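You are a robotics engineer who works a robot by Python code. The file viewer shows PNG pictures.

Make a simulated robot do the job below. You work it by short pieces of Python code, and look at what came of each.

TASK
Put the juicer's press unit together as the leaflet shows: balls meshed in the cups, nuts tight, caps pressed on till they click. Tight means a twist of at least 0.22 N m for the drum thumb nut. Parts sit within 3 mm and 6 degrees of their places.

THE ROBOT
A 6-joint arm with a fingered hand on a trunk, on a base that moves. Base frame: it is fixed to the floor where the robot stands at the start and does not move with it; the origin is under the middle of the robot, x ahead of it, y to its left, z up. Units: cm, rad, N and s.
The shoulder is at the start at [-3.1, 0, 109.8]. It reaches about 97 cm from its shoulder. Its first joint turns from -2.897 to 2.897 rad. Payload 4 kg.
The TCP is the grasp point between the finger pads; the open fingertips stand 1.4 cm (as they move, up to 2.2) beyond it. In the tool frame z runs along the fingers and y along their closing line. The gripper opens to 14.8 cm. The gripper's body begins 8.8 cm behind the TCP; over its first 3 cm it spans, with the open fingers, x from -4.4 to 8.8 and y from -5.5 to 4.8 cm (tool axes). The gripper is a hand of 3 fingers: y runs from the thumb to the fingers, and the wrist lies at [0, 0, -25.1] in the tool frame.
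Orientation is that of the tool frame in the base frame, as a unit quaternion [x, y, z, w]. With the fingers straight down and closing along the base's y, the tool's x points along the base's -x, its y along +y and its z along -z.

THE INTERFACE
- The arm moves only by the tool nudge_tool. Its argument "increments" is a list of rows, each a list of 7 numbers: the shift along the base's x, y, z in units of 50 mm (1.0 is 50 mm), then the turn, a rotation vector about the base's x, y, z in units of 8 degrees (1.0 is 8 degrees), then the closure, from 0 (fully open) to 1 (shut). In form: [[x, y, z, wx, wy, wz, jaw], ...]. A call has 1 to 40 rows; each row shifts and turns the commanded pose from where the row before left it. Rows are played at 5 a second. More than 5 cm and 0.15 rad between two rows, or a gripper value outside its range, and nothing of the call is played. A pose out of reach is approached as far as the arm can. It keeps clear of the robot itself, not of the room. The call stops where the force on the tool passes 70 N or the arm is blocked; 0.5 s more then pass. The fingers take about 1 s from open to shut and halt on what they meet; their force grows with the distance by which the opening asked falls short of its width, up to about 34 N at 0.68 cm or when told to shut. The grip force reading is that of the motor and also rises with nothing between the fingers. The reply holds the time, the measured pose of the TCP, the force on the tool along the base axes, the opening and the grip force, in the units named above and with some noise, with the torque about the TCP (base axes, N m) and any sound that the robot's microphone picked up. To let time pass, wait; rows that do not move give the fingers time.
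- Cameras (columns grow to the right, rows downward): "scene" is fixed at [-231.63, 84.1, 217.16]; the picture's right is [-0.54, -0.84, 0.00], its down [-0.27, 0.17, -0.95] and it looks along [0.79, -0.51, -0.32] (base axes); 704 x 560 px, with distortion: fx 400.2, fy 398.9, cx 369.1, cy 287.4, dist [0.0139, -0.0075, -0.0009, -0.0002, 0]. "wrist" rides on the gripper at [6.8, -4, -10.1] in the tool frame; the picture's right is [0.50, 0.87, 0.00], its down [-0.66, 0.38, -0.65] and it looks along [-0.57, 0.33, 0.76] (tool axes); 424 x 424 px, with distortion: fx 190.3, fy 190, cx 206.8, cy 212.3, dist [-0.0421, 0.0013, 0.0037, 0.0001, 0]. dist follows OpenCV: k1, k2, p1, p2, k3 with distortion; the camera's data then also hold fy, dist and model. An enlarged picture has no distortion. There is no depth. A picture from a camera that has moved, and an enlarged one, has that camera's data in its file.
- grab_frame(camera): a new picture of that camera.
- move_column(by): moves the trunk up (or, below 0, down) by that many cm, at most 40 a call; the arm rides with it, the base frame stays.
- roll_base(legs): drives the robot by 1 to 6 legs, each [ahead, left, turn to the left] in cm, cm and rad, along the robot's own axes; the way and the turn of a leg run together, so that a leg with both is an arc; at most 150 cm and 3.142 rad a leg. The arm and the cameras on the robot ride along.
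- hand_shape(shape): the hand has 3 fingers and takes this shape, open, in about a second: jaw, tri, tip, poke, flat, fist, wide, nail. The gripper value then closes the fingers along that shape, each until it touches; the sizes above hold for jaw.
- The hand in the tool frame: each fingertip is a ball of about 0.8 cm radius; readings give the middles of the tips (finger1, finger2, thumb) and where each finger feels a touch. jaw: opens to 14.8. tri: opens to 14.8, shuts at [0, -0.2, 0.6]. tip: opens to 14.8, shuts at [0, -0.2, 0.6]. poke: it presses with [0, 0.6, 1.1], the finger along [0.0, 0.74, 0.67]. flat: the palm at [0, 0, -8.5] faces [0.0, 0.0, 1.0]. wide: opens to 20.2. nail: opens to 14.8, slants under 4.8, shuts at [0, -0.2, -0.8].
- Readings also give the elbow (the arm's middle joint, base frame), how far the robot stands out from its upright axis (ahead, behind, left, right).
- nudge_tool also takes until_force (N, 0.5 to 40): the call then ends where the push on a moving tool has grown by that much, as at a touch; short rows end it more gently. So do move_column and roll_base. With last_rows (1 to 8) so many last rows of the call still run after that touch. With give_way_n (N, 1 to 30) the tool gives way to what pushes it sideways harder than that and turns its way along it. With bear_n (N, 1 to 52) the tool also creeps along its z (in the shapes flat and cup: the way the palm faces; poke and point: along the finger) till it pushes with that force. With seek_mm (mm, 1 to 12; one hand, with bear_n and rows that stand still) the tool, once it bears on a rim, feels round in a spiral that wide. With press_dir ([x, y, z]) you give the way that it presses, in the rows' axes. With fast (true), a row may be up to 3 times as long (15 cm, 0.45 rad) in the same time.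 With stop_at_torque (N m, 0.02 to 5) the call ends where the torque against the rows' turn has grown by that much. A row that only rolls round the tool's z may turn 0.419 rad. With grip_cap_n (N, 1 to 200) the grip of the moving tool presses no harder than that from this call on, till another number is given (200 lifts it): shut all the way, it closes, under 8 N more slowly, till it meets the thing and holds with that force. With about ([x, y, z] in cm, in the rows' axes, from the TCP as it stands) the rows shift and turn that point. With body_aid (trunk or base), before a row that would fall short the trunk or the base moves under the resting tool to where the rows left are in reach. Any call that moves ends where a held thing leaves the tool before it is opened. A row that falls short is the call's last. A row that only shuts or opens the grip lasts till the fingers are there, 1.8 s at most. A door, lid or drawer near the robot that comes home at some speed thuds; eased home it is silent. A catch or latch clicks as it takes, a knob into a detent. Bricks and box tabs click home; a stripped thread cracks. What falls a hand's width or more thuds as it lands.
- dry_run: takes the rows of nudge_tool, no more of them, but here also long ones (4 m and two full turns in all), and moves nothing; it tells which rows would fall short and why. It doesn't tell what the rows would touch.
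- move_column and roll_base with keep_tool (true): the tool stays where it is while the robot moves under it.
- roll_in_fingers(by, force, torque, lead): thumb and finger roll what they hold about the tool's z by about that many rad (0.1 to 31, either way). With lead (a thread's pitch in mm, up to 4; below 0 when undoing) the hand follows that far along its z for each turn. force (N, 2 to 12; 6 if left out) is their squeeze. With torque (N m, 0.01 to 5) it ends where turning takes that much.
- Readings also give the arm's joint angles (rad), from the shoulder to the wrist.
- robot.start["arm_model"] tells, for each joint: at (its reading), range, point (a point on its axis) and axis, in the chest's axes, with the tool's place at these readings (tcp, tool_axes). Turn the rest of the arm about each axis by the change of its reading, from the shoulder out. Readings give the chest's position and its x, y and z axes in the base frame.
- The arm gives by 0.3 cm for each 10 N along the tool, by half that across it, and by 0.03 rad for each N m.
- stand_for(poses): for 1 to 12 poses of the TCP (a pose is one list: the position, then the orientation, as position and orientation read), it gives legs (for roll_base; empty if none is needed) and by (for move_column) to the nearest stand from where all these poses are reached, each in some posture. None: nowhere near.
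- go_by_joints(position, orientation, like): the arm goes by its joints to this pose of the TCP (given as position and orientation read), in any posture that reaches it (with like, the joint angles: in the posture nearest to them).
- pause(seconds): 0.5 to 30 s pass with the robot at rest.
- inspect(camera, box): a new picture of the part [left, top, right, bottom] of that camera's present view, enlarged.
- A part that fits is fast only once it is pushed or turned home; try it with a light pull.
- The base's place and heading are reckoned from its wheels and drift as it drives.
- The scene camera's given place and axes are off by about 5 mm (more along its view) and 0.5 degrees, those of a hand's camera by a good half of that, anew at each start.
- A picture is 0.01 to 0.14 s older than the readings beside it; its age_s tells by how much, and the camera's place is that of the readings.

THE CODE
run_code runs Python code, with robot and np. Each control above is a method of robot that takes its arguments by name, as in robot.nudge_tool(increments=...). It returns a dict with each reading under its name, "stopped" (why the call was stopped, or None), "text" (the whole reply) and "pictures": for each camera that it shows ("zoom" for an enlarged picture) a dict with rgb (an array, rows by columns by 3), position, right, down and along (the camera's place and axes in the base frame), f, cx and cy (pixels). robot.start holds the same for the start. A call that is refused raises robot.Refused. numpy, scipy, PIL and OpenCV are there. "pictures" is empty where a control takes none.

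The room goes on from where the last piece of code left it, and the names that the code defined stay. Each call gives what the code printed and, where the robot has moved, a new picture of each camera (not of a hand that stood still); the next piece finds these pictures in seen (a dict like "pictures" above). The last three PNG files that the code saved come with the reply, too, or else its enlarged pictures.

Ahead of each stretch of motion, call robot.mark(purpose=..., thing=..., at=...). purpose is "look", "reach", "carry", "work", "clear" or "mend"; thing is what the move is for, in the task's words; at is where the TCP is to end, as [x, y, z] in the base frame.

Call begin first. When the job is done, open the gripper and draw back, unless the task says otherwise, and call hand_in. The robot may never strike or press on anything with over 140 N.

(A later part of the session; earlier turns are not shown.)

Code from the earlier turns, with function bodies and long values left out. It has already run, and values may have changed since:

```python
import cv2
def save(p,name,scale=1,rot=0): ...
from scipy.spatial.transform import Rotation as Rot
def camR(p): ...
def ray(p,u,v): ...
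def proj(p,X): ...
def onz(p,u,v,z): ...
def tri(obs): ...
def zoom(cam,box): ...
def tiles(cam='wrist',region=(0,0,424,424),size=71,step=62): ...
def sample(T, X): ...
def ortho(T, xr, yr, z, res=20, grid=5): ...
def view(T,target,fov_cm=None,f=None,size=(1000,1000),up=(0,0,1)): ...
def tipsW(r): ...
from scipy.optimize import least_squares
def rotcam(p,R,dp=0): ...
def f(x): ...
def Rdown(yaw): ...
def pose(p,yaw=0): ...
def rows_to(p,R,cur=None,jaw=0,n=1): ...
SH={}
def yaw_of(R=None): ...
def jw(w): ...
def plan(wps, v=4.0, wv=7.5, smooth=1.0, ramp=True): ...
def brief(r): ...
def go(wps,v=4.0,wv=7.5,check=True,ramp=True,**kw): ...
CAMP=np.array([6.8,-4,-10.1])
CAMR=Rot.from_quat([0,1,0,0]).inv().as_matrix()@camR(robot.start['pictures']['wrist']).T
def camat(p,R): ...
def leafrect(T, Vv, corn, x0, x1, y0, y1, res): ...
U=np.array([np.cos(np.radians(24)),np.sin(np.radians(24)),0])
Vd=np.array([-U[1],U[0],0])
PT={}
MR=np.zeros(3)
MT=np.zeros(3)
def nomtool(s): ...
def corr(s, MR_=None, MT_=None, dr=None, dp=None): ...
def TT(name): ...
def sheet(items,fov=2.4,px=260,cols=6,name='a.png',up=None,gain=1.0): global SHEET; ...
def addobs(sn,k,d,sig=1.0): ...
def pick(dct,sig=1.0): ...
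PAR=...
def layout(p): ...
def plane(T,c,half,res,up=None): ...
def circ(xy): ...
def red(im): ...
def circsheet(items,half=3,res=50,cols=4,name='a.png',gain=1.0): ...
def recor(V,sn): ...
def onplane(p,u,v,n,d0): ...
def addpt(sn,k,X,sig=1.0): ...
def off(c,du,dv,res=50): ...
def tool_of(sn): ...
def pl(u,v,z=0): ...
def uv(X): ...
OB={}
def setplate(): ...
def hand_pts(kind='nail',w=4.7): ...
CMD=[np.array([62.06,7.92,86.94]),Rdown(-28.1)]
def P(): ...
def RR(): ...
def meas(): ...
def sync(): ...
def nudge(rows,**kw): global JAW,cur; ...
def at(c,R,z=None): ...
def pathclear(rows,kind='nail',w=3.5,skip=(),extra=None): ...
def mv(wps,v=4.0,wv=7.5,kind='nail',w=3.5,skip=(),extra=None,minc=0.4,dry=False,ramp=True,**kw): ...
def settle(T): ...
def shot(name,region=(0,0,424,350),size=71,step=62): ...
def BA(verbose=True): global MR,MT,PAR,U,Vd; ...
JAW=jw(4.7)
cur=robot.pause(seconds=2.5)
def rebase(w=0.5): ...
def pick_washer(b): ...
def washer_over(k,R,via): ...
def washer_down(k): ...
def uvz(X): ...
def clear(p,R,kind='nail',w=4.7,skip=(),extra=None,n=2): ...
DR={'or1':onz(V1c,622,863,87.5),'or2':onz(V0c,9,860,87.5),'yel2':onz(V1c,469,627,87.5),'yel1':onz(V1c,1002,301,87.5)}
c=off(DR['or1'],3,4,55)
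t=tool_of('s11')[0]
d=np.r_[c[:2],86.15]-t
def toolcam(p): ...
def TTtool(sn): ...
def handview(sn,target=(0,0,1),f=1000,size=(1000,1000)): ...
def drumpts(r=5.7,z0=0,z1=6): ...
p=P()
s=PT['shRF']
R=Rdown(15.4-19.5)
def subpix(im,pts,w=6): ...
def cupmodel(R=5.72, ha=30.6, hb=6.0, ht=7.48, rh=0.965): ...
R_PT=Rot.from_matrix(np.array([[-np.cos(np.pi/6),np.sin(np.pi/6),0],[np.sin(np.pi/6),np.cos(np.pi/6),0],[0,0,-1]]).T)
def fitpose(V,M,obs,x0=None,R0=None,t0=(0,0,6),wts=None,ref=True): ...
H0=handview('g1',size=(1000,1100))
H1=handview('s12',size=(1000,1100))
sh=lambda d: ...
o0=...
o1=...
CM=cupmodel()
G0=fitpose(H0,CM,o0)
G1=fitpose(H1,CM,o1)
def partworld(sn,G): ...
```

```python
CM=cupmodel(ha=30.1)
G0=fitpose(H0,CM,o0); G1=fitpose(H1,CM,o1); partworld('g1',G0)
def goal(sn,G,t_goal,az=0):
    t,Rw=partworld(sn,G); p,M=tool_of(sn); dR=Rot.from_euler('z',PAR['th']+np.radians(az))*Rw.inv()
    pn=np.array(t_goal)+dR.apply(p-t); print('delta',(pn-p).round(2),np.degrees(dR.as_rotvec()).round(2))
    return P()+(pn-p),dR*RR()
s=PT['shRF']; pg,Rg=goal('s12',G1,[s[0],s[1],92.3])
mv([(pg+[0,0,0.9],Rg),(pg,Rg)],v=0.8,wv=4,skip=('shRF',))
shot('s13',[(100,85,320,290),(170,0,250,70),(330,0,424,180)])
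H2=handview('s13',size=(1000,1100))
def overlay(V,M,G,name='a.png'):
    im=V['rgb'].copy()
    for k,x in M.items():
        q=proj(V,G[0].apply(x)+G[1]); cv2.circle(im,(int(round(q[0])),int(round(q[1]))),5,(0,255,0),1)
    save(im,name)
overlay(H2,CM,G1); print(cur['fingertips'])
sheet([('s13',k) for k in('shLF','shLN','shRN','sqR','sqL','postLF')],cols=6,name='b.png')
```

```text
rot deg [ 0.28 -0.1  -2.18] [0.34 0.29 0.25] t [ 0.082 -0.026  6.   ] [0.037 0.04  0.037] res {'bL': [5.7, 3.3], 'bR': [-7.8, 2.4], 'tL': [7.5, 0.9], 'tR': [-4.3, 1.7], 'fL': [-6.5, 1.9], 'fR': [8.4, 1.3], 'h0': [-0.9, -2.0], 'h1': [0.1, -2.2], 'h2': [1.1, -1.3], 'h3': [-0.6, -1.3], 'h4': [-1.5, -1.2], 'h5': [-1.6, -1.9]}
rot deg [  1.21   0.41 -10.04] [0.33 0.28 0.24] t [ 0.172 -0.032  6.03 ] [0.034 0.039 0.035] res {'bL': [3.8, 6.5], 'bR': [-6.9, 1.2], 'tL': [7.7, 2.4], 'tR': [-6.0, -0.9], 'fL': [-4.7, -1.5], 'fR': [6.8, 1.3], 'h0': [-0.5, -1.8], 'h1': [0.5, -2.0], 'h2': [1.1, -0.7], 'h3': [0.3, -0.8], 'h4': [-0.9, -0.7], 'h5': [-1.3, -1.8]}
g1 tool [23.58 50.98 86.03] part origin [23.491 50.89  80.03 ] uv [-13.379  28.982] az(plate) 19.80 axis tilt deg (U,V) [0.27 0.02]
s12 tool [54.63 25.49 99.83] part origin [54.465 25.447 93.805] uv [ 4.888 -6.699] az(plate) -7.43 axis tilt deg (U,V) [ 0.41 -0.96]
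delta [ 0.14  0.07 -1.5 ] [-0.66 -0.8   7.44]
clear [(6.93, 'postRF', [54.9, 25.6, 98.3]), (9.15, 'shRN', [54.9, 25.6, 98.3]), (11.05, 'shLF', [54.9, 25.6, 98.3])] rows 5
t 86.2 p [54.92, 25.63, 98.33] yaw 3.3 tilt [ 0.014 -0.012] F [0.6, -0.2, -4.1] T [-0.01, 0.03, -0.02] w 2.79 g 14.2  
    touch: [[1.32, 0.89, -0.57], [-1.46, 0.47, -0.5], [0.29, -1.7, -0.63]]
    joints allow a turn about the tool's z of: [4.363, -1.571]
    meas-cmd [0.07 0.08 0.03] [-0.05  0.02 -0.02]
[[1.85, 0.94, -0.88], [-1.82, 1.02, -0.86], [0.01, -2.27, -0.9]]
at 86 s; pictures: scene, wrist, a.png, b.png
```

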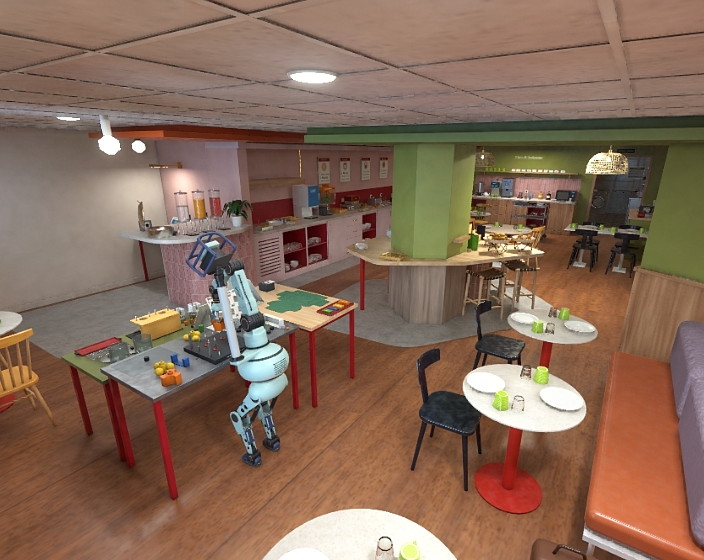

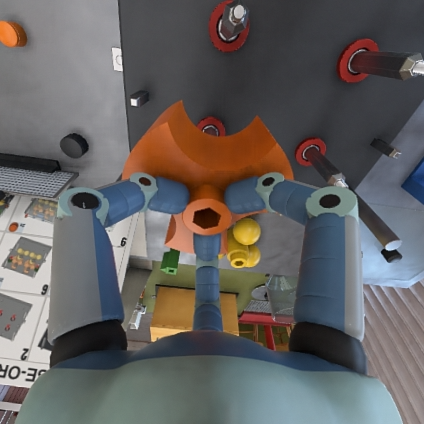

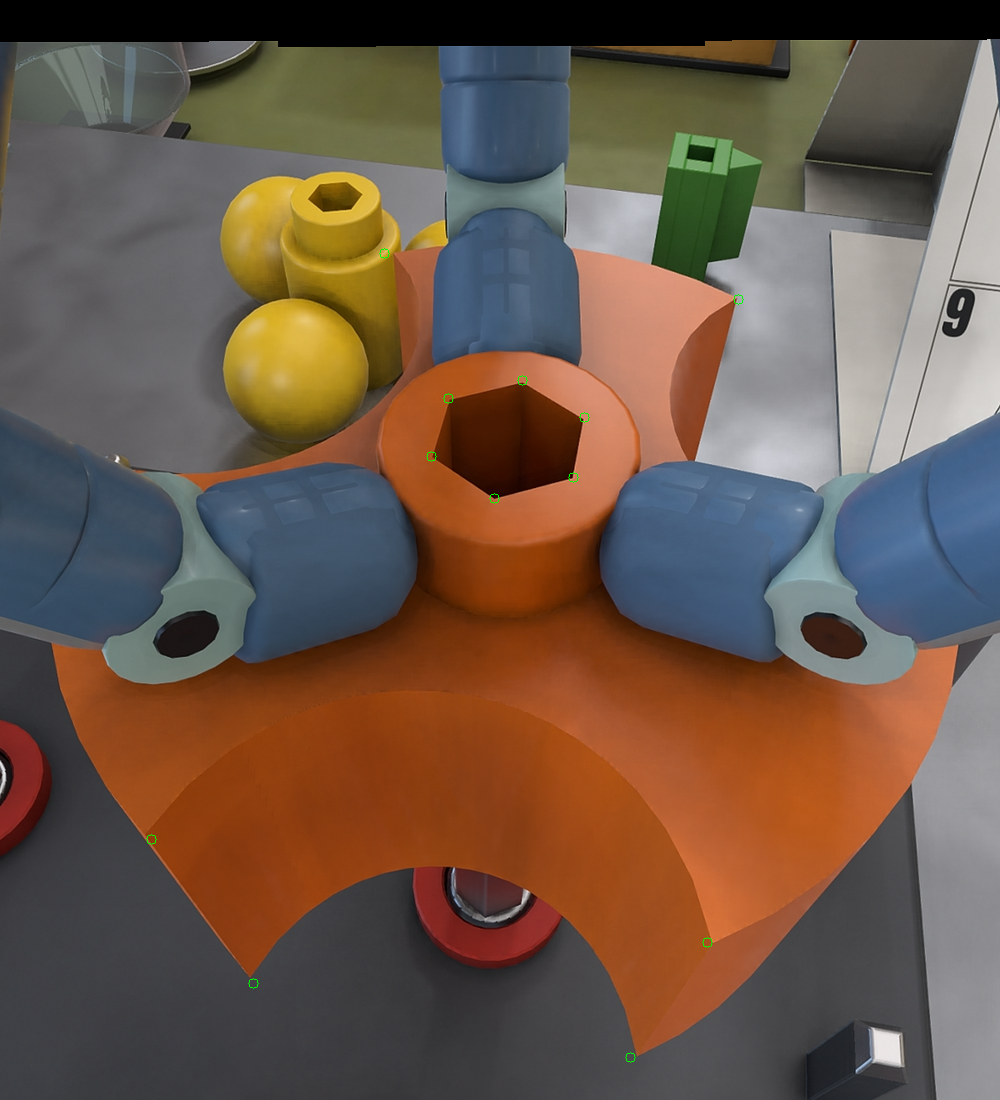

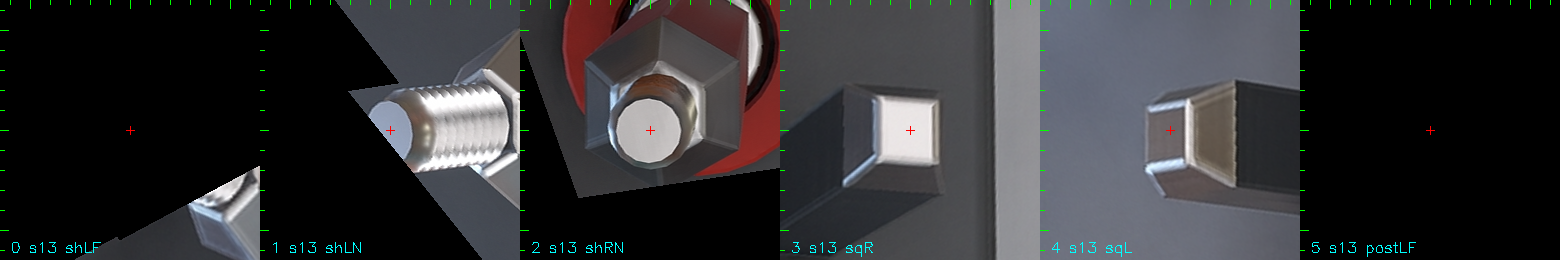

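```python
pick({1:(388,133),2:(648,131),3:(907,129),4:(1169,134)}); BA(False)
CM=cupmodel(ha=31.25)
G0=fitpose(H0,CM,o0); partworld('g1',G0)
o2=dict(o1); o2.update(bL=(250,977),bR=(639,1057),fL=(393,253),fR=(736,298),h0=(523,382),h1=(583,418),h2=(574,477),h3=(495,498),h4=(433,456),h5=(451,399))
G2=fitpose(H2,CM,o2)
s=PT['shRF']; pg,Rg=goal('s13',G2,[s[0],s[1],91.7]); print(s)
```

```text
MR deg [ 0.3  -0.07  0.32] [0.04 0.04 0.09] MT [ 0.346 -0.108 -0.089] [0.048 0.044 0.063] rms 0.019 worst [(0.037, ('s0', 'sqR')), (0.057, ('s0', 'pinFL')), (0.075, ('s0', 'postRF'))]
x0,y0,th 47.305 29.652 23.5 [0.047 0.047 0.002]
rot deg [ 0.27 -0.25 -2.21] [0.13 0.11 0.1 ] t [ 0.088 -0.03   6.013] [0.014 0.015 0.014] res {'bL': [-0.1, -0.4], 'bR': [-1.7, -0.7], 'tL': [-1.0, -2.4], 'tR': [4.4, -0.8], 'fL': [0.2, 0.7], 'fR': [2.0, -0.2], 'h0': [-1.0, 0.1], 'h1': [0.0, 0.0], 'h2': [0.9, 1.2], 'h3': [-0.8, 1.3], 'h4': [-1.7, 1.3], 'h5': [-1.8, 0.3]}
g1 tool [23.58 50.98 86.03] part origin [23.487 50.884 80.017] uv [-13.376  28.969] az(plate) 19.77 axis tilt deg (U,V) [ 0.13 -0.01]
rot deg [  1.     0.12 -10.41] [0.11 0.09 0.08] t [ 0.155 -0.056  6.025] [0.011 0.013 0.012] res {'bL': [-0.4, -0.1], 'bR': [0.3, -0.8], 'tL': [-1.9, -1.6], 'tR': [1.9, -0.5], 'fL': [2.5, 0.8], 'fR': [-1.8, -1.3], 'h0': [0.1, -0.5], 'h1': [1.1, -0.0], 'h2': [1.1, 1.4], 'h3': [-0.3, 1.5], 'h4': [-1.2, 1.1], 'h5': [-1.4, -0.2]}
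s13 tool [54.88 25.61 98.25] part origin [54.811 25.47  92.229] uv [ 5.215 -6.827] az(plate) -0.61 axis tilt deg (U,V) [-0.26 -0.01]
delta [-0.09 -0.01 -0.53] [-0.11  0.24  0.61]
[54.69630683 25.44434484 92.9105975 ]
at 86 s; pictures: none, as the robot has not moved
```

```python
def slide(pg,Rg,dz,force=6,step=0.5,**kw):
    p0=P();R0=RR()
    rows=plan([(pg,Rg)],v=0.6,wv=3,ramp=False)
    n=int(np.ceil(dz/step)); rows+=[[0,0,-dz/n/5,0,0,0,JAW]]*n
    return nudge(rows,until_force=force,**kw)
slide(pg,Rg,8.6,force=6)
print(cur['fingertips'])
save(zoom('wrist',[110,90,310,290]),'a.png',2)
```

```text
t 90.4 p [54.82, 25.55, 90.43] yaw 3.7 tilt [ 0.015 -0.022] F [-0.9, 0.4, -1.8] T [0.01, 0.02, 0.0] w 2.77 g 13.6 STOP stopped in row 18: the force on the tool changed by as much as was asked; the commanded pose now lies on the row's line, as far along as the tool got
    touch: [[1.25, 0.8, -0.52], [-1.53, 0.38, -0.53], [0.31, -1.65, -0.48]]
    joints allow a turn about the tool's z of: [4.363, -1.571]
    stopped in row 18: the force on the tool changed by as much as was asked; the commanded pose now lies on the row's line, as far along as the tool got
[[1.82, 1.01, -0.86], [-1.73, 0.89, -0.86], [0.01, -2.27, -0.9]]
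at 90 s; pictures: scene, wrist, a.png
```

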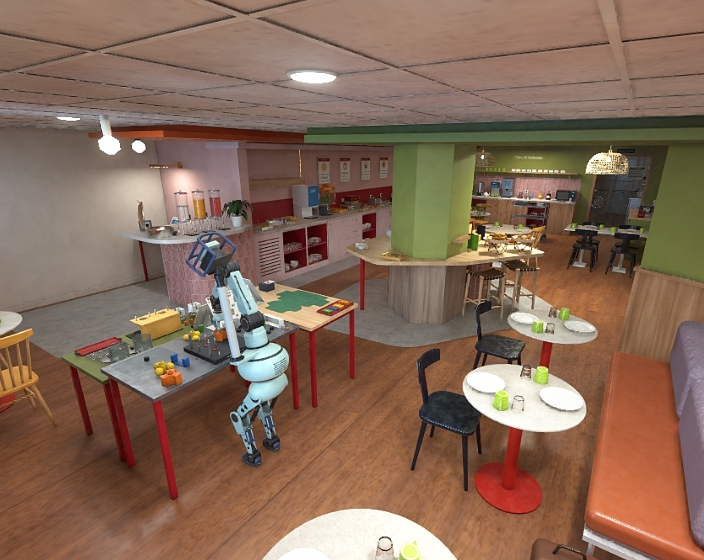

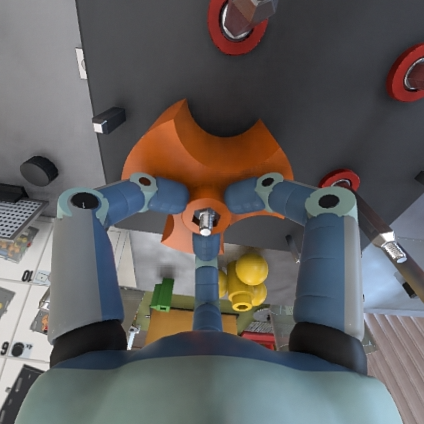

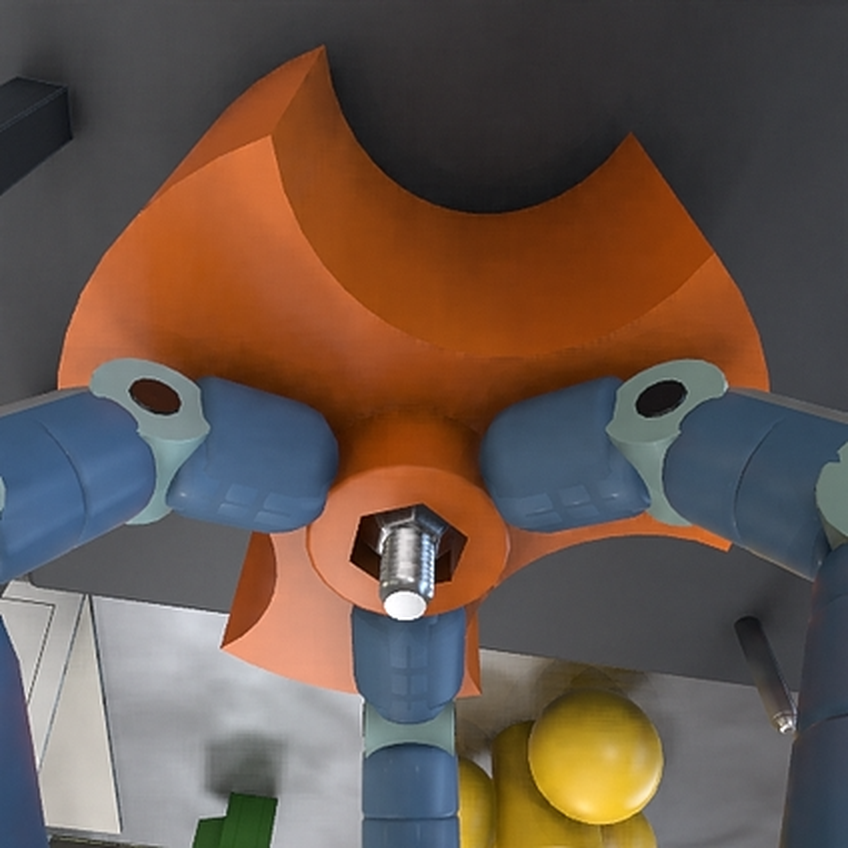

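```python
p=P(); robot.mark(purpose='clear',thing='cup drum',at=[p[0],p[1],98])
nudge([[0,0,0,0,0,0,jw(4.7)]])
shot('s14',[(100,85,320,290),(80,90,150,160)])
H=handview('s14',size=(1000,1100)); overlay(H,CM,G2)
sheet([('s14',k) for k in('shRF','sqR','pinFL')],cols=3,name='b.png')
```

```text
t 91.5 p [54.82, 25.55, 90.42] yaw 3.7 tilt [ 0.015 -0.022] F [-0.4, 0.1, 0.2] T [-0.02, 0.06, 0.02] w 4.87 g 0.1  
    mean force: [-0.32, -0.09, -0.04]
    joints allow a turn about the tool's z of: [4.363, -1.571]
    meas-cmd [ 0.    0.   -0.01] [0. 0. 0.]
at 92 s; pictures: scene, wrist, a.png, b.png
```

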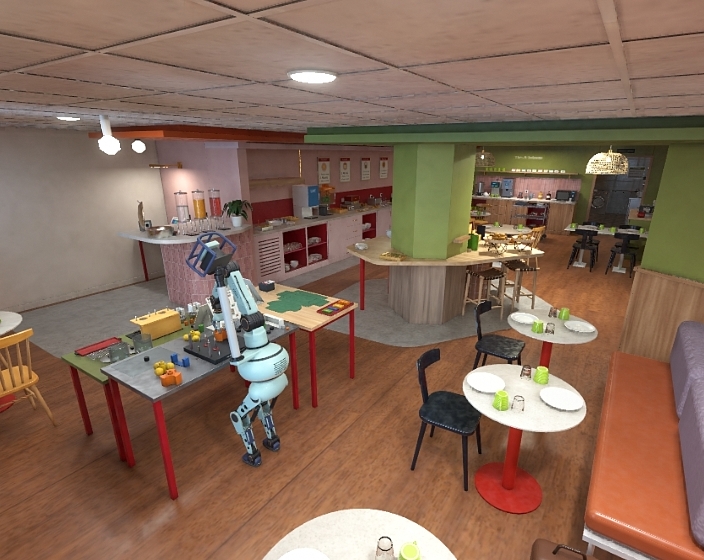

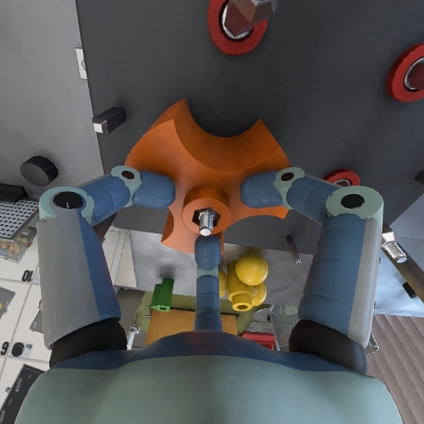

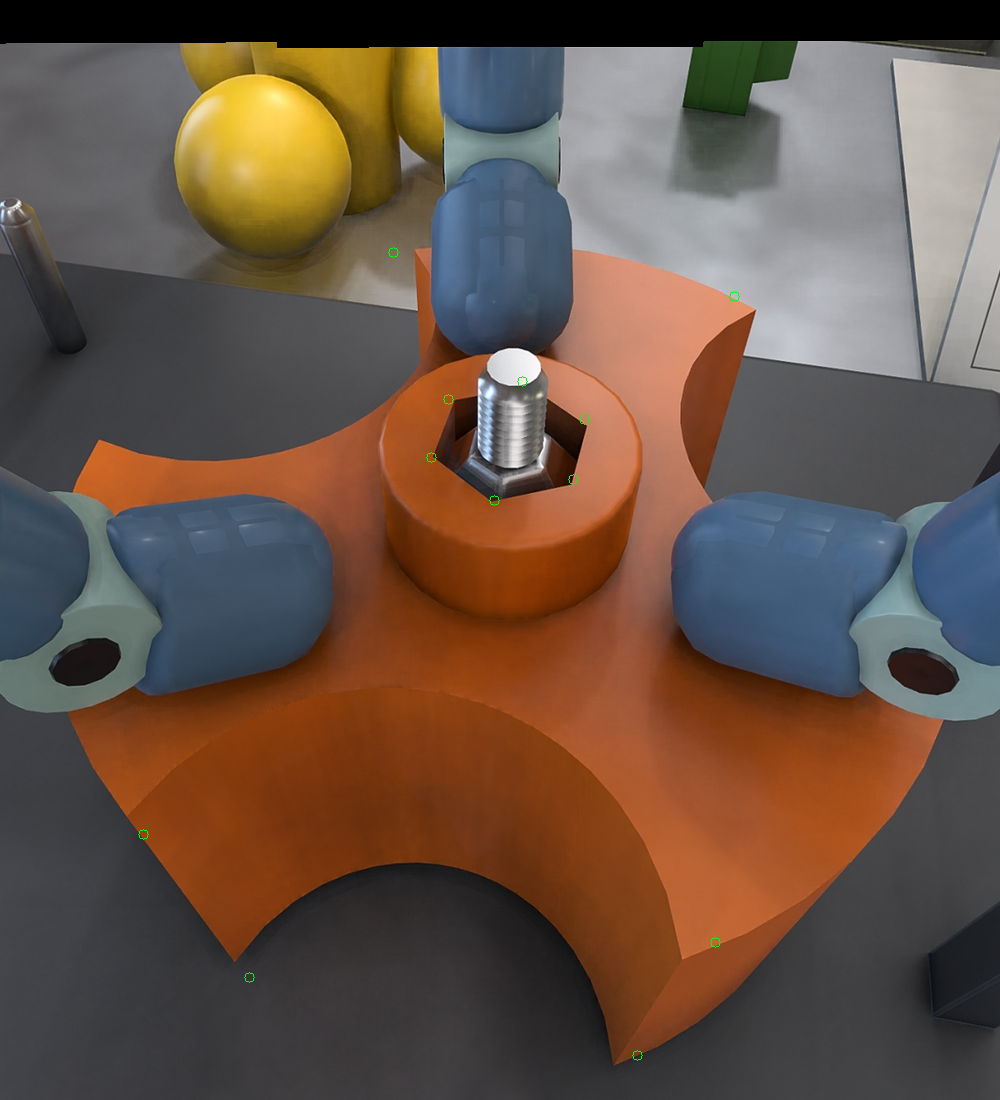

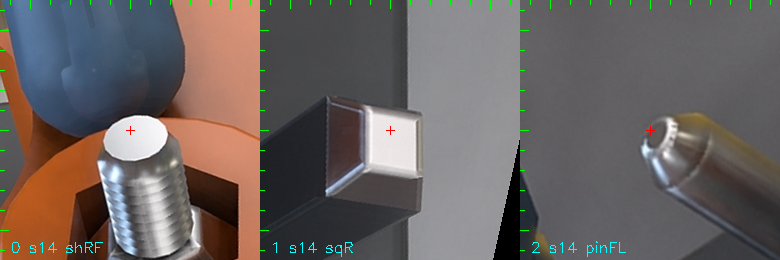

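```python
pick({0:(135,138),1:(393,141),2:(660,134)}); BA(False)
o3=dict(bL=(235,962),bR=(615,1064),tL=(130,814),tR=(681,959),fL=(416,249),fR=(755,310),h1=(587,424),h2=(573,484),h3=(493,501),h4=(435,457),h5=(456,400))
G3=fitpose(H,CM,o3); partworld('s14',G3)
circsheet([(sn,[*PT[k][:2],z],(1.15,1.9)) for z in(84.1,84.4) for sn,k in[('s12','shLN'),('s12','shLF'),('s8','shRN'),('s10','shLN')]],half=3,res=60)
```

```text
MR deg [ 0.29 -0.07  0.31] [0.04 0.04 0.09] MT [ 0.345 -0.094 -0.095] [0.044 0.041 0.063] rms 0.019 worst [(0.038, ('s0', 'sqR')), (0.054, ('s0', 'pinFL')), (0.074, ('s0', 'postRF'))]
x0,y0,th 47.318 29.663 23.5 [0.044 0.043 0.002]
rot deg [  1.27  -0.02 -13.97] [0.09 0.08 0.07] t [ 0.169 -0.052  6.042] [0.009 0.011 0.011] res {'bL': [-0.0, -0.3], 'bR': [0.2, 0.2], 'tL': [-1.3, -1.6], 'tR': [1.6, -0.8], 'fL': [1.6, -0.2], 'fR': [-1.2, -0.8], 'h1': [1.0, 0.0], 'h2': [1.0, 1.2], 'h3': [-0.3, 1.4], 'h4': [-1.4, 1.0], 'h5': [-1.2, -0.2]}
s14 tool [54.71 25.56 90.4 ] part origin [54.619 25.368 84.36 ] uv [ 4.982 -6.849] az(plate) -3.73 axis tilt deg (U,V) [-0.09  0.09]
at 92 s; pictures: a.png
```

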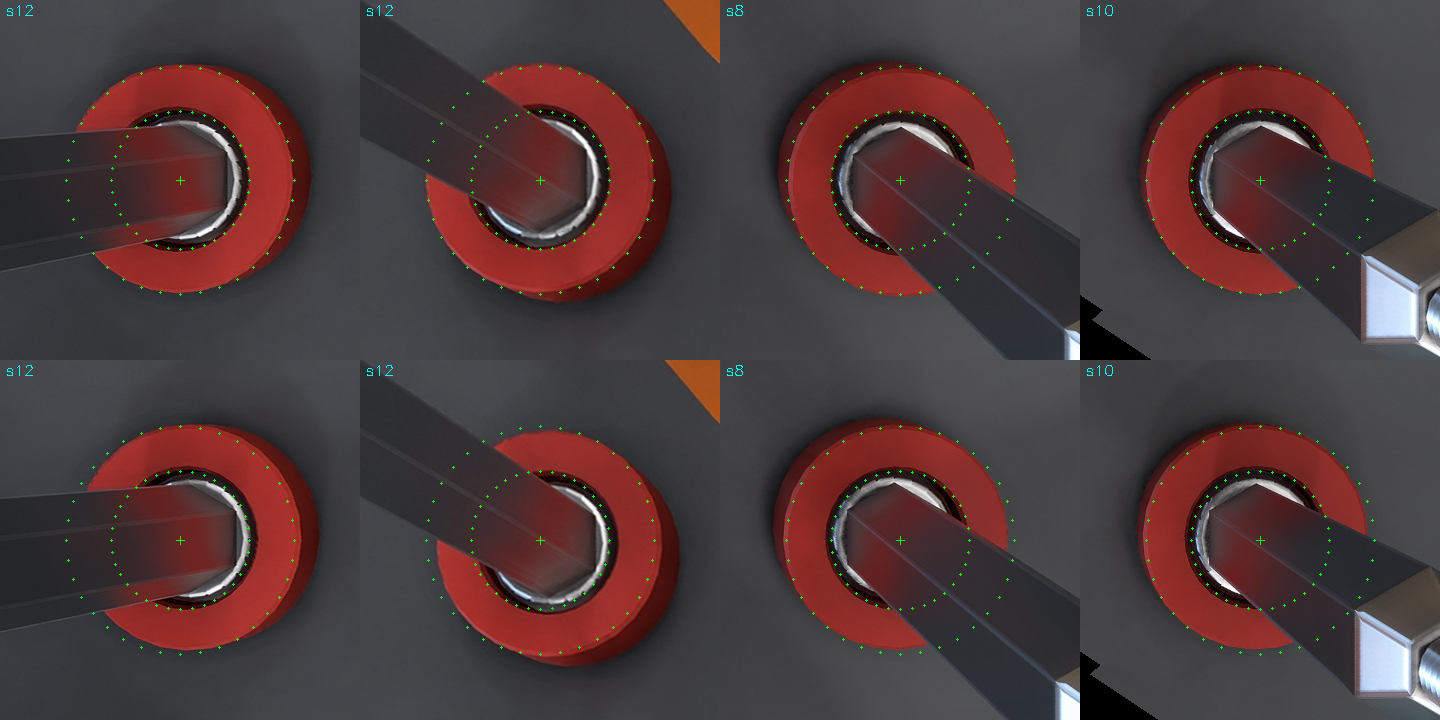

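```python
OB['dRF']=(*PT['shRF'][:2],5.75,90.25); OB['dRFh']=(*PT['shRF'][:2],1.6,91.7)
ZP=83.4; setplate()
CMD[0]=(tool_of('s14')[0]+meas()[0])/2
c=DR['or2']; R=Rdown(-26.5); p=P()
robot.mark(purpose='reach',thing='cup drum',at=[c[0],c[1],86.2])
mv([((p[0],p[1],94.2),None),((50,30,98),Rdown(0)),((24,58,98),R),((c[0]+1,c[1]-1,93),R),((c[0],c[1],89),R)],v=4.4,w=4.7,skip=('shRF','dRF','dRFh'))
shot('s15',[(100,85,320,290),(200,0,424,330)])
H=handview('s15',size=(1000,1100)); overlay(H,CM,(R_PT*Rot.from_euler('z',-15,degrees=True),np.array([0,0,9.])))
```

```text
clear [(1.84, 'or2h', [17.0, 66.1, 89.0]), (2.75, 'or2', [17.0, 66.1, 89.0]), (3.4, 'postLN', [35.1, 46.0, 98.0])] rows 16
t 95.1 p [16.98, 66.28, 88.97] yaw -26.5 tilt [0.001 0.006] F [0.9, 0.0, 0.2] T [-0.02, -0.02, -0.01] w 4.87 g 0.1  
    joints allow a turn about the tool's z of: [2.443, -3.491]
    meas-cmd [ 0.02  0.21 -0.03] [ 0.33 -0.08  0.01]
at 95 s; pictures: scene, wrist, a.png
```

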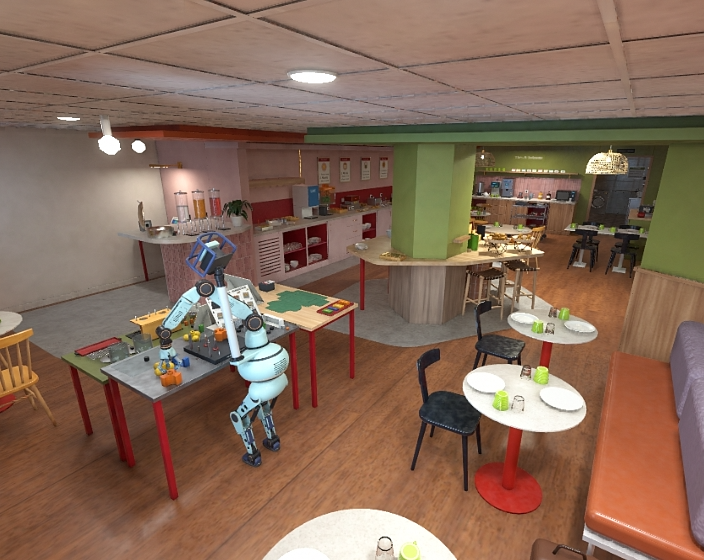

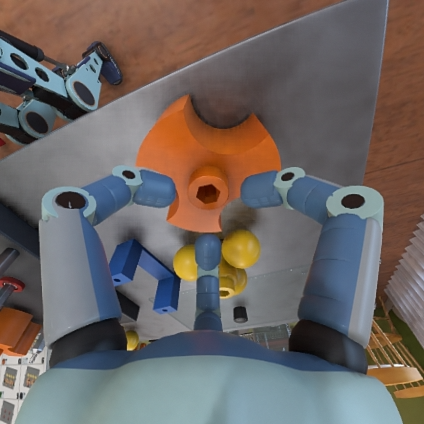

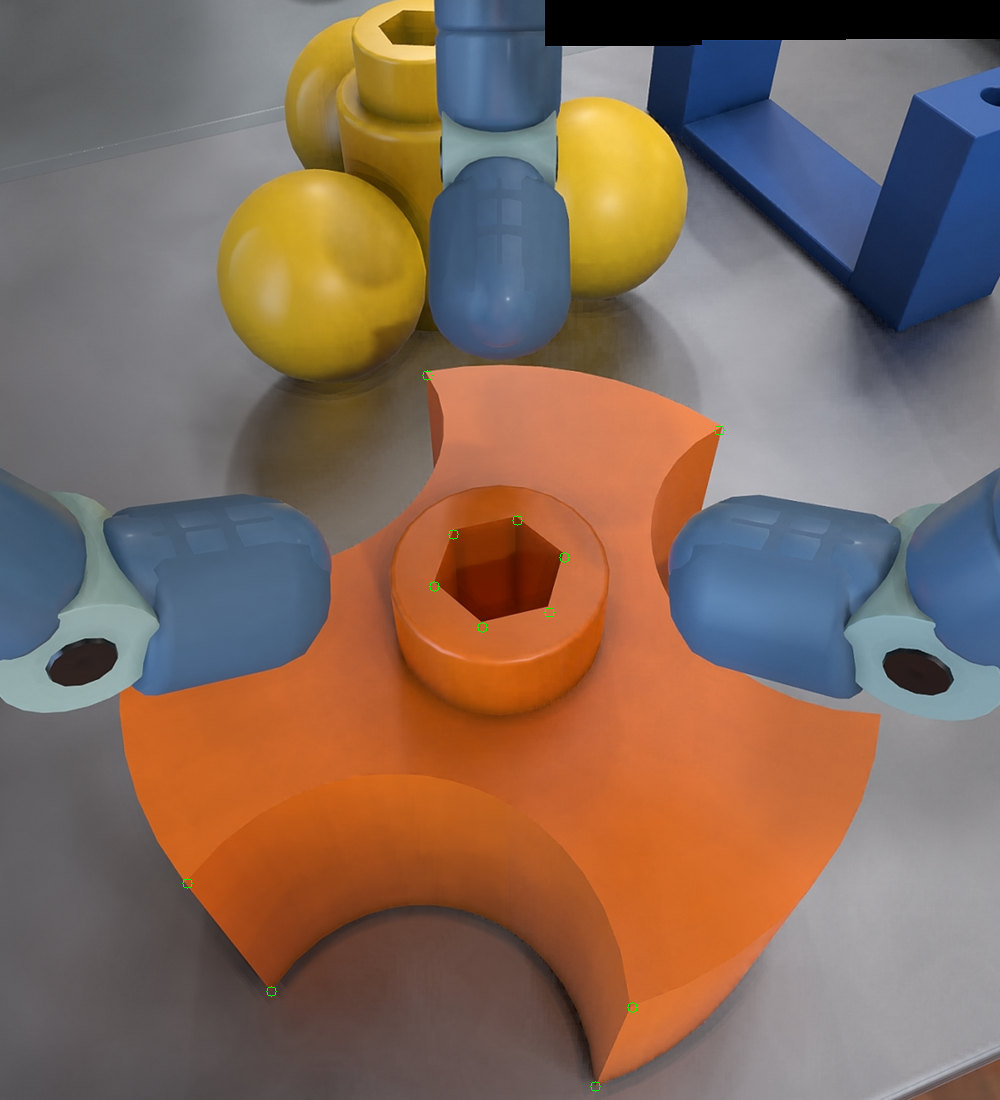

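```python
p=P()
mv([((p[0]+0.03,p[1],86.2),None,jw(4.2))],v=1.5,w=4.7,skip=('or2','or2h'))
nudge([[0,0,0,0,0,0,1.0]],grip_cap_n=10); print(cur['fingertips'])
for k in('or2','or2h'): OB.pop(k)
rebase(0.5); p=P()
s=PT['shLF']; R=Rdown(8.5)
robot.mark(purpose='carry',thing='cup drum',at=[s[0],s[1],90.3])
nudge([[0,0,0.2,0,0,0,1.0]]*2)
assert cur['grip_width']>2.8
mv([((p[0]+0.5,p[1]-0.3,94),None),((p[0]+7,p[1]-6,101),Rdown(-18)),((32,52,103.5),Rdown(-8)),((s[0]-4,s[1]+3,102.3),R),((s[0],s[1],99.6),R)],v=3.2,wv=5,extra=drumpts(z0=0.2,z1=6.2))
shot('s16',(0,0,424,290))
H=handview('s16',size=(1000,1100)); overlay(H,CM,(R_PT*Rot.from_euler('z',-15,degrees=True),np.array([0,0,6.2])))
sheet([('s16',k) for k in('shRF','shLN','shRN','pinFR','pinFL','sqR','postLN','postRF','boltL','sqL','postLF')],cols=6,name='b.png')
```

```text
clear [(3.85, 'yel2b', [17.0, 66.1, 86.2]), (7.0, 'yel2', [17.0, 66.1, 86.2]), (12.55, 'blue', [17.0, 66.1, 86.2])] rows 4
t 96.2 p [17.04, 65.98, 86.21] yaw -26.5 tilt [0.001 0.006] F [0.1, -0.3, 0.5] T [0.01, 0.01, 0.0] w 4.16 g 0.0  
    joints allow a turn about the tool's z of: [2.443, -3.491]
    meas-cmd [ 0.05 -0.09  0.01] [ 0.33 -0.08  0.01]
t 97.6 p [17.04, 65.99, 86.19] yaw -26.4 tilt [0.002 0.008] F [0.3, 0.7, 0.2] T [0.01, -0.05, 0.02] w 2.8 g 7.3  
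    mean force: [0.06, 0.21, 0.01]
    touch: [[1.18, 0.94, -0.59], [-1.5, 0.61, -0.7], [0.33, -1.64, -0.56]]
    joints allow a turn about the tool's z of: [2.443, -3.491]
    meas-cmd [ 0.05 -0.08 -0.01] [ 0.45 -0.11  0.15]
[[1.79, 1.06, -0.87], [-1.88, 1.01, -0.9], [0.0, -2.1, -0.97]]
t 98.4 p [17.08, 66.08, 88.32] yaw -26.4 tilt [0.002 0.008] F [0.0, -0.5, -2.9] T [0.01, -0.02, 0.03] w 2.59 g 10.0  
    touch: [[1.18, 0.91, -0.67], [-1.52, 0.42, -0.63], [0.14, -1.62, -0.61]]
    joints allow a turn about the tool's z of: [2.443, -3.491]
    meas-cmd [0.07 0.05 0.12] [ 0.45 -0.11  0.15]
Traceback (most recent call last):
  File "code62", line 10, in <module>
    assert cur['grip_width']>2.8
           ^^^^^^^^^^^^^^^^^^^^^
AssertionError
at 98 s; pictures: scene, wrist
```

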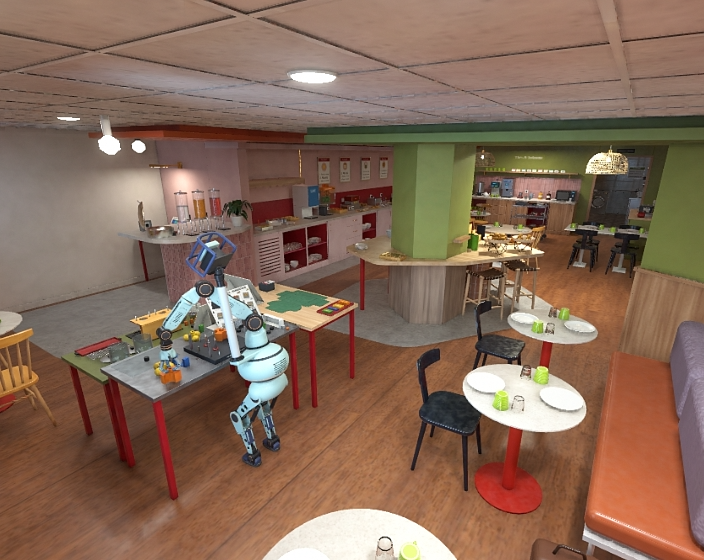

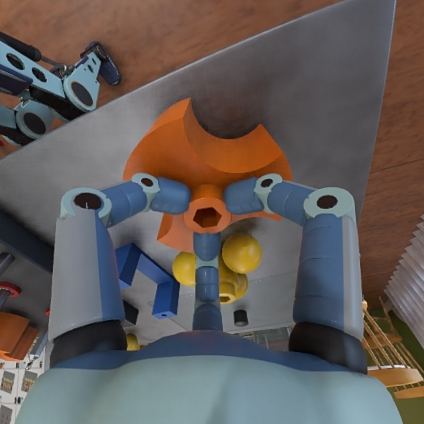

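```python
print(cur['fingertips'])
shot('g2',[(100,85,320,290)])
H=handview('g2',size=(1000,1100)); overlay(H,CM,(R_PT*Rot.from_euler('z',-15,degrees=True),np.array([0,0,6.2])))
```

```text
[[1.77, 1.04, -0.75], [-1.76, 1.04, -0.78], [0.04, -2.05, -0.76]]
at 98 s; pictures: a.png
```

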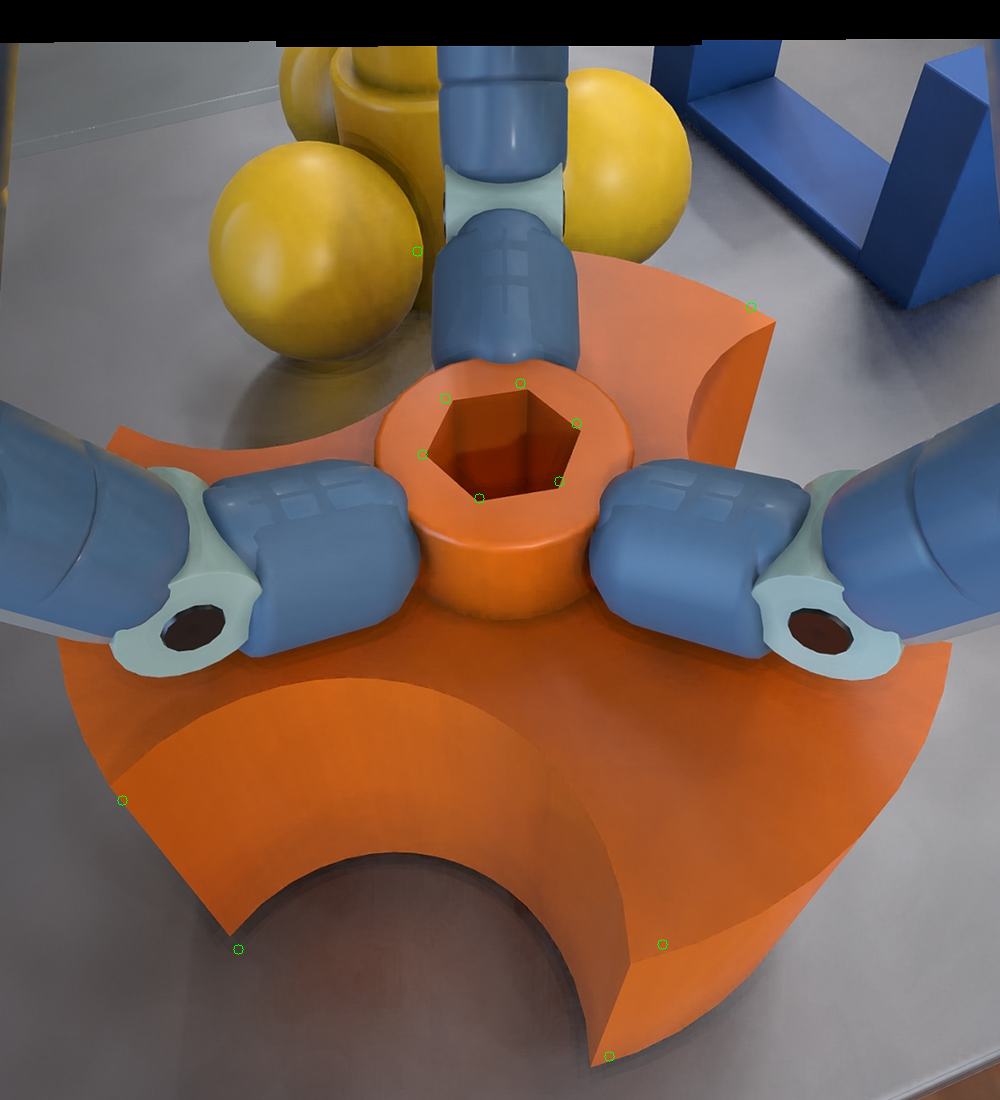

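```python
R=Rdown(14); s=PT['shLF']
mv([((p[0]+0.5,p[1]-0.3,94),None),((p[0]+7,p[1]-6,101),Rdown(-17)),((32,52,103.5),Rdown(-5)),((s[0]-4,s[1]+3,102.3),R),((s[0],s[1],99.6),R)],v=3.2,wv=5,extra=drumpts(z0=0.2,z1=6.2))
shot('s16',(0,0,424,290))
H=handview('s16',size=(1000,1100)); overlay(H,CM,(R_PT*Rot.from_euler('z',-22,degrees=True),np.array([0,0,6.25])))
sheet([('s16',k) for k in('shRF','shLN','shRN','pinFR','pinFL','sqR','postLN','postRF','boltL','sqL','postLF')],cols=6,name='b.png')
```

```text
clear [(2.22, 'shLF', [47.0, 39.7, 101.2]), (2.46, 'postLF', [47.0, 39.7, 101.2]), (2.81, 'yel2b', [17.3, 65.9, 91.3])] rows 18
t 102.5 p [49.33, 37.98, 99.66] yaw 14.1 tilt [-0.006  0.001] F [-0.1, -0.2, -3.3] T [-0.04, -0.04, -0.02] w 2.56 g 10.1  
    touch: [[1.21, 0.96, -0.57], [-1.36, 0.56, -0.57], [0.24, -1.56, -0.81]]
    joints allow a turn about the tool's z of: [4.189, -1.745]
    meas-cmd [0.05 0.04 0.06] [0.07 0.36 0.14]
at 102 s; pictures: scene, wrist, a.png, b.png
```

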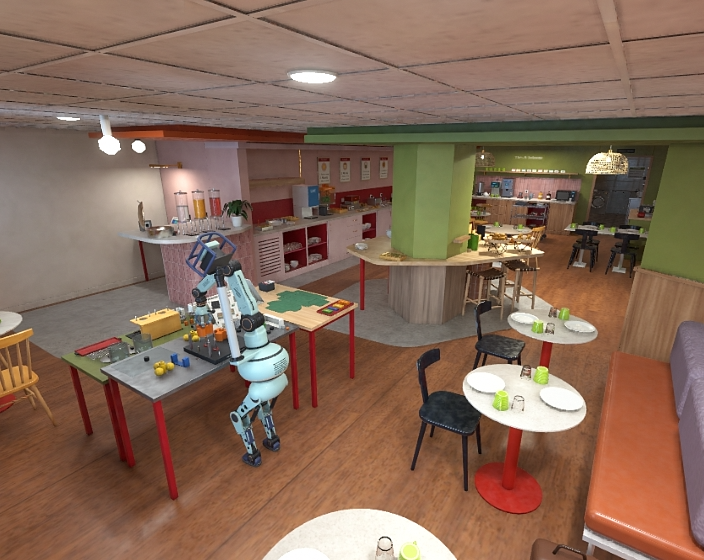

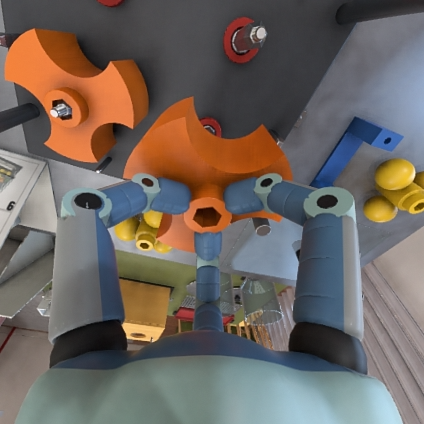

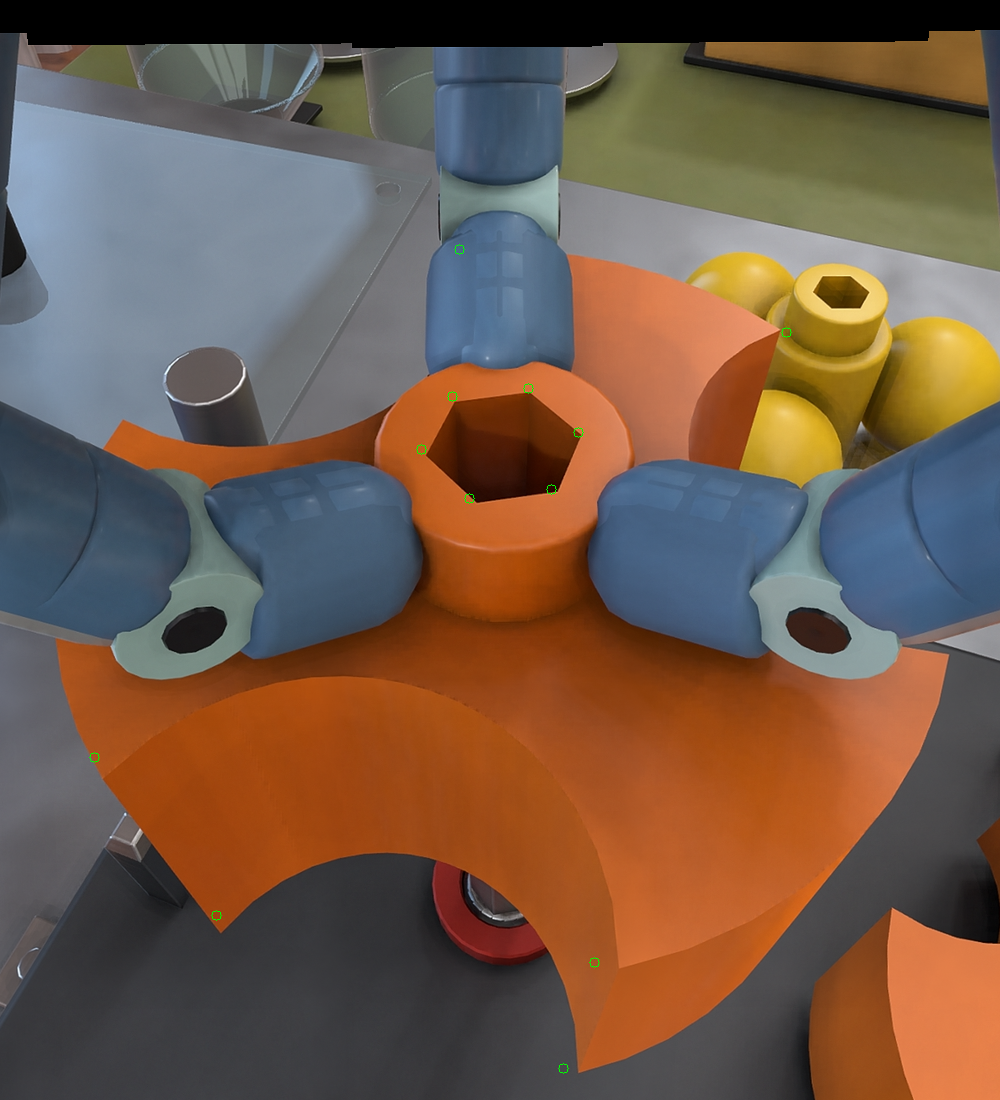

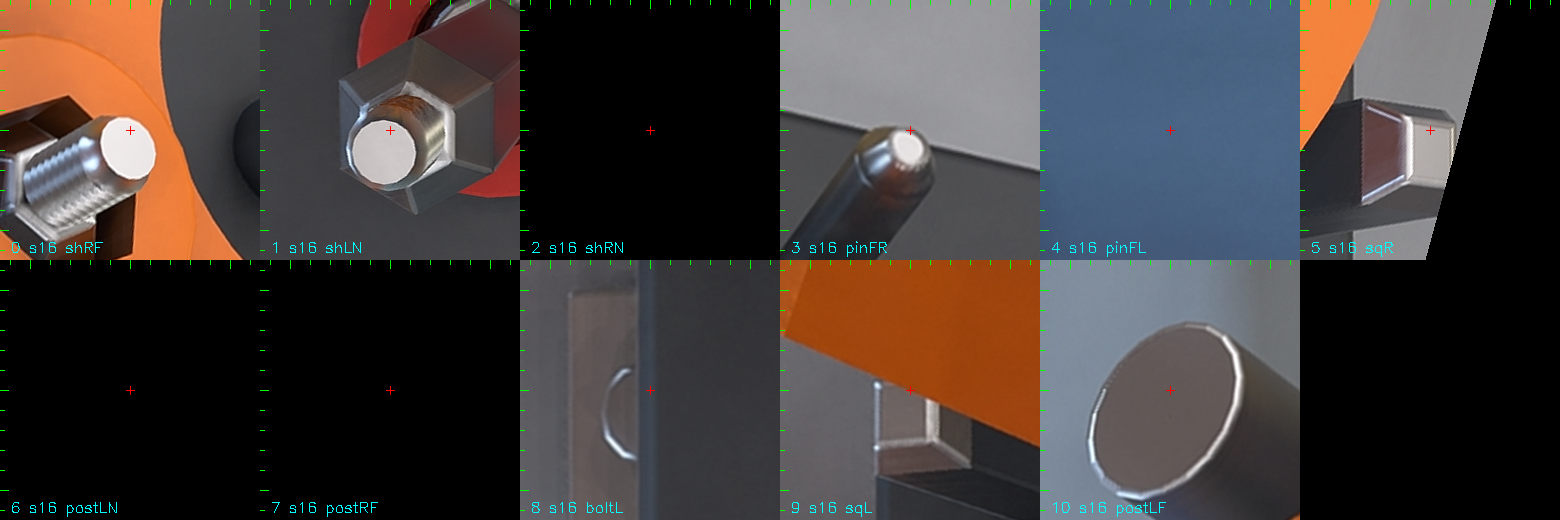

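```python
pick({0:(128,148),1:(384,152),3:(907,147),10:(1165,411)}); pick({5:(1430,150)},2); BA(False)
G=fitpose(H,CM,dict(bL=(221,933),bR=(579,1073),tL=(103,778),tR=(619,967),fR=(780,331),h0=(531,392),h1=(581,436),h2=(556,492),h3=(477,502),h4=(426,455),h5=(456,402)))
s=PT['shLF']; pg,Rg=goal('s16',G,[s[0],s[1],92.0],az=0.7)
rows=plan([(pg+[0,0,0.8],Rg),(pg,Rg)],v=0.5,wv=3,ramp=False)+[[0,0,-0.1,0,0,0,1.0]]*17
nudge(rows,until_force=6); print(cur['fingertips'])
save(zoom('wrist',[110,90,310,290]),'a.png',2)
```

```text
MR deg [ 0.27 -0.08  0.3 ] [0.04 0.04 0.09] MT [ 0.348 -0.104 -0.092] [0.041 0.038 0.062] rms 0.019 worst [(0.039, ('s0', 'sqR')), (0.054, ('s0', 'pinFL')), (0.075, ('s0', 'postRF'))]
x0,y0,th 47.311 29.659 23.51 [0.041 0.04  0.002]
rot deg [  0.27   0.17 -19.89] [0.1  0.09 0.08] t [ 0.094 -0.063  6.219] [0.01  0.012 0.012] res {'bL': [0.3, -0.5], 'bR': [0.5, 0.5], 'tL': [-0.9, -2.0], 'tR': [1.1, -0.4], 'fR': [-0.6, -0.4], 'h0': [0.4, -0.2], 'h1': [1.1, 0.1], 'h2': [0.9, 1.4], 'h3': [-0.9, 1.2], 'h4': [-1.2, 0.7], 'h5': [-0.8, -0.4]}
s16 tool [49.21 37.92 99.6 ] part origin [49.087 37.852 93.381] uv [4.897 6.805] az(plate) 0.78 axis tilt deg (U,V) [ 0.54 -0.5 ]
delta [ 0.11  0.11 -1.38] [-0.24 -0.69 -0.08]
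t 107.0 p [49.38, 38.07, 90.58] yaw 14.3 tilt [0.006 0.003] F [-1.0, -0.4, -2.0] T [0.01, -0.05, 0.01] w 2.62 g 10.1 STOP stopped in row 20: the force on the tool changed by as much as was asked; the commanded pose now lies on the row's line, as far along as the tool got
    touch: [[1.22, 0.75, -0.71], [-1.26, 0.5, -0.71], [0.19, -1.62, -0.77]]
    joints allow a turn about the tool's z of: [4.014, -1.745]
    stopped in row 20: the force on the tool changed by as much as was asked; the commanded pose now lies on the row's line, as far along as the tool got
[[1.76, 0.89, -0.85], [-1.7, 0.91, -0.91], [0.01, -2.2, -0.83]]
at 107 s; pictures: scene, wrist, a.png
```

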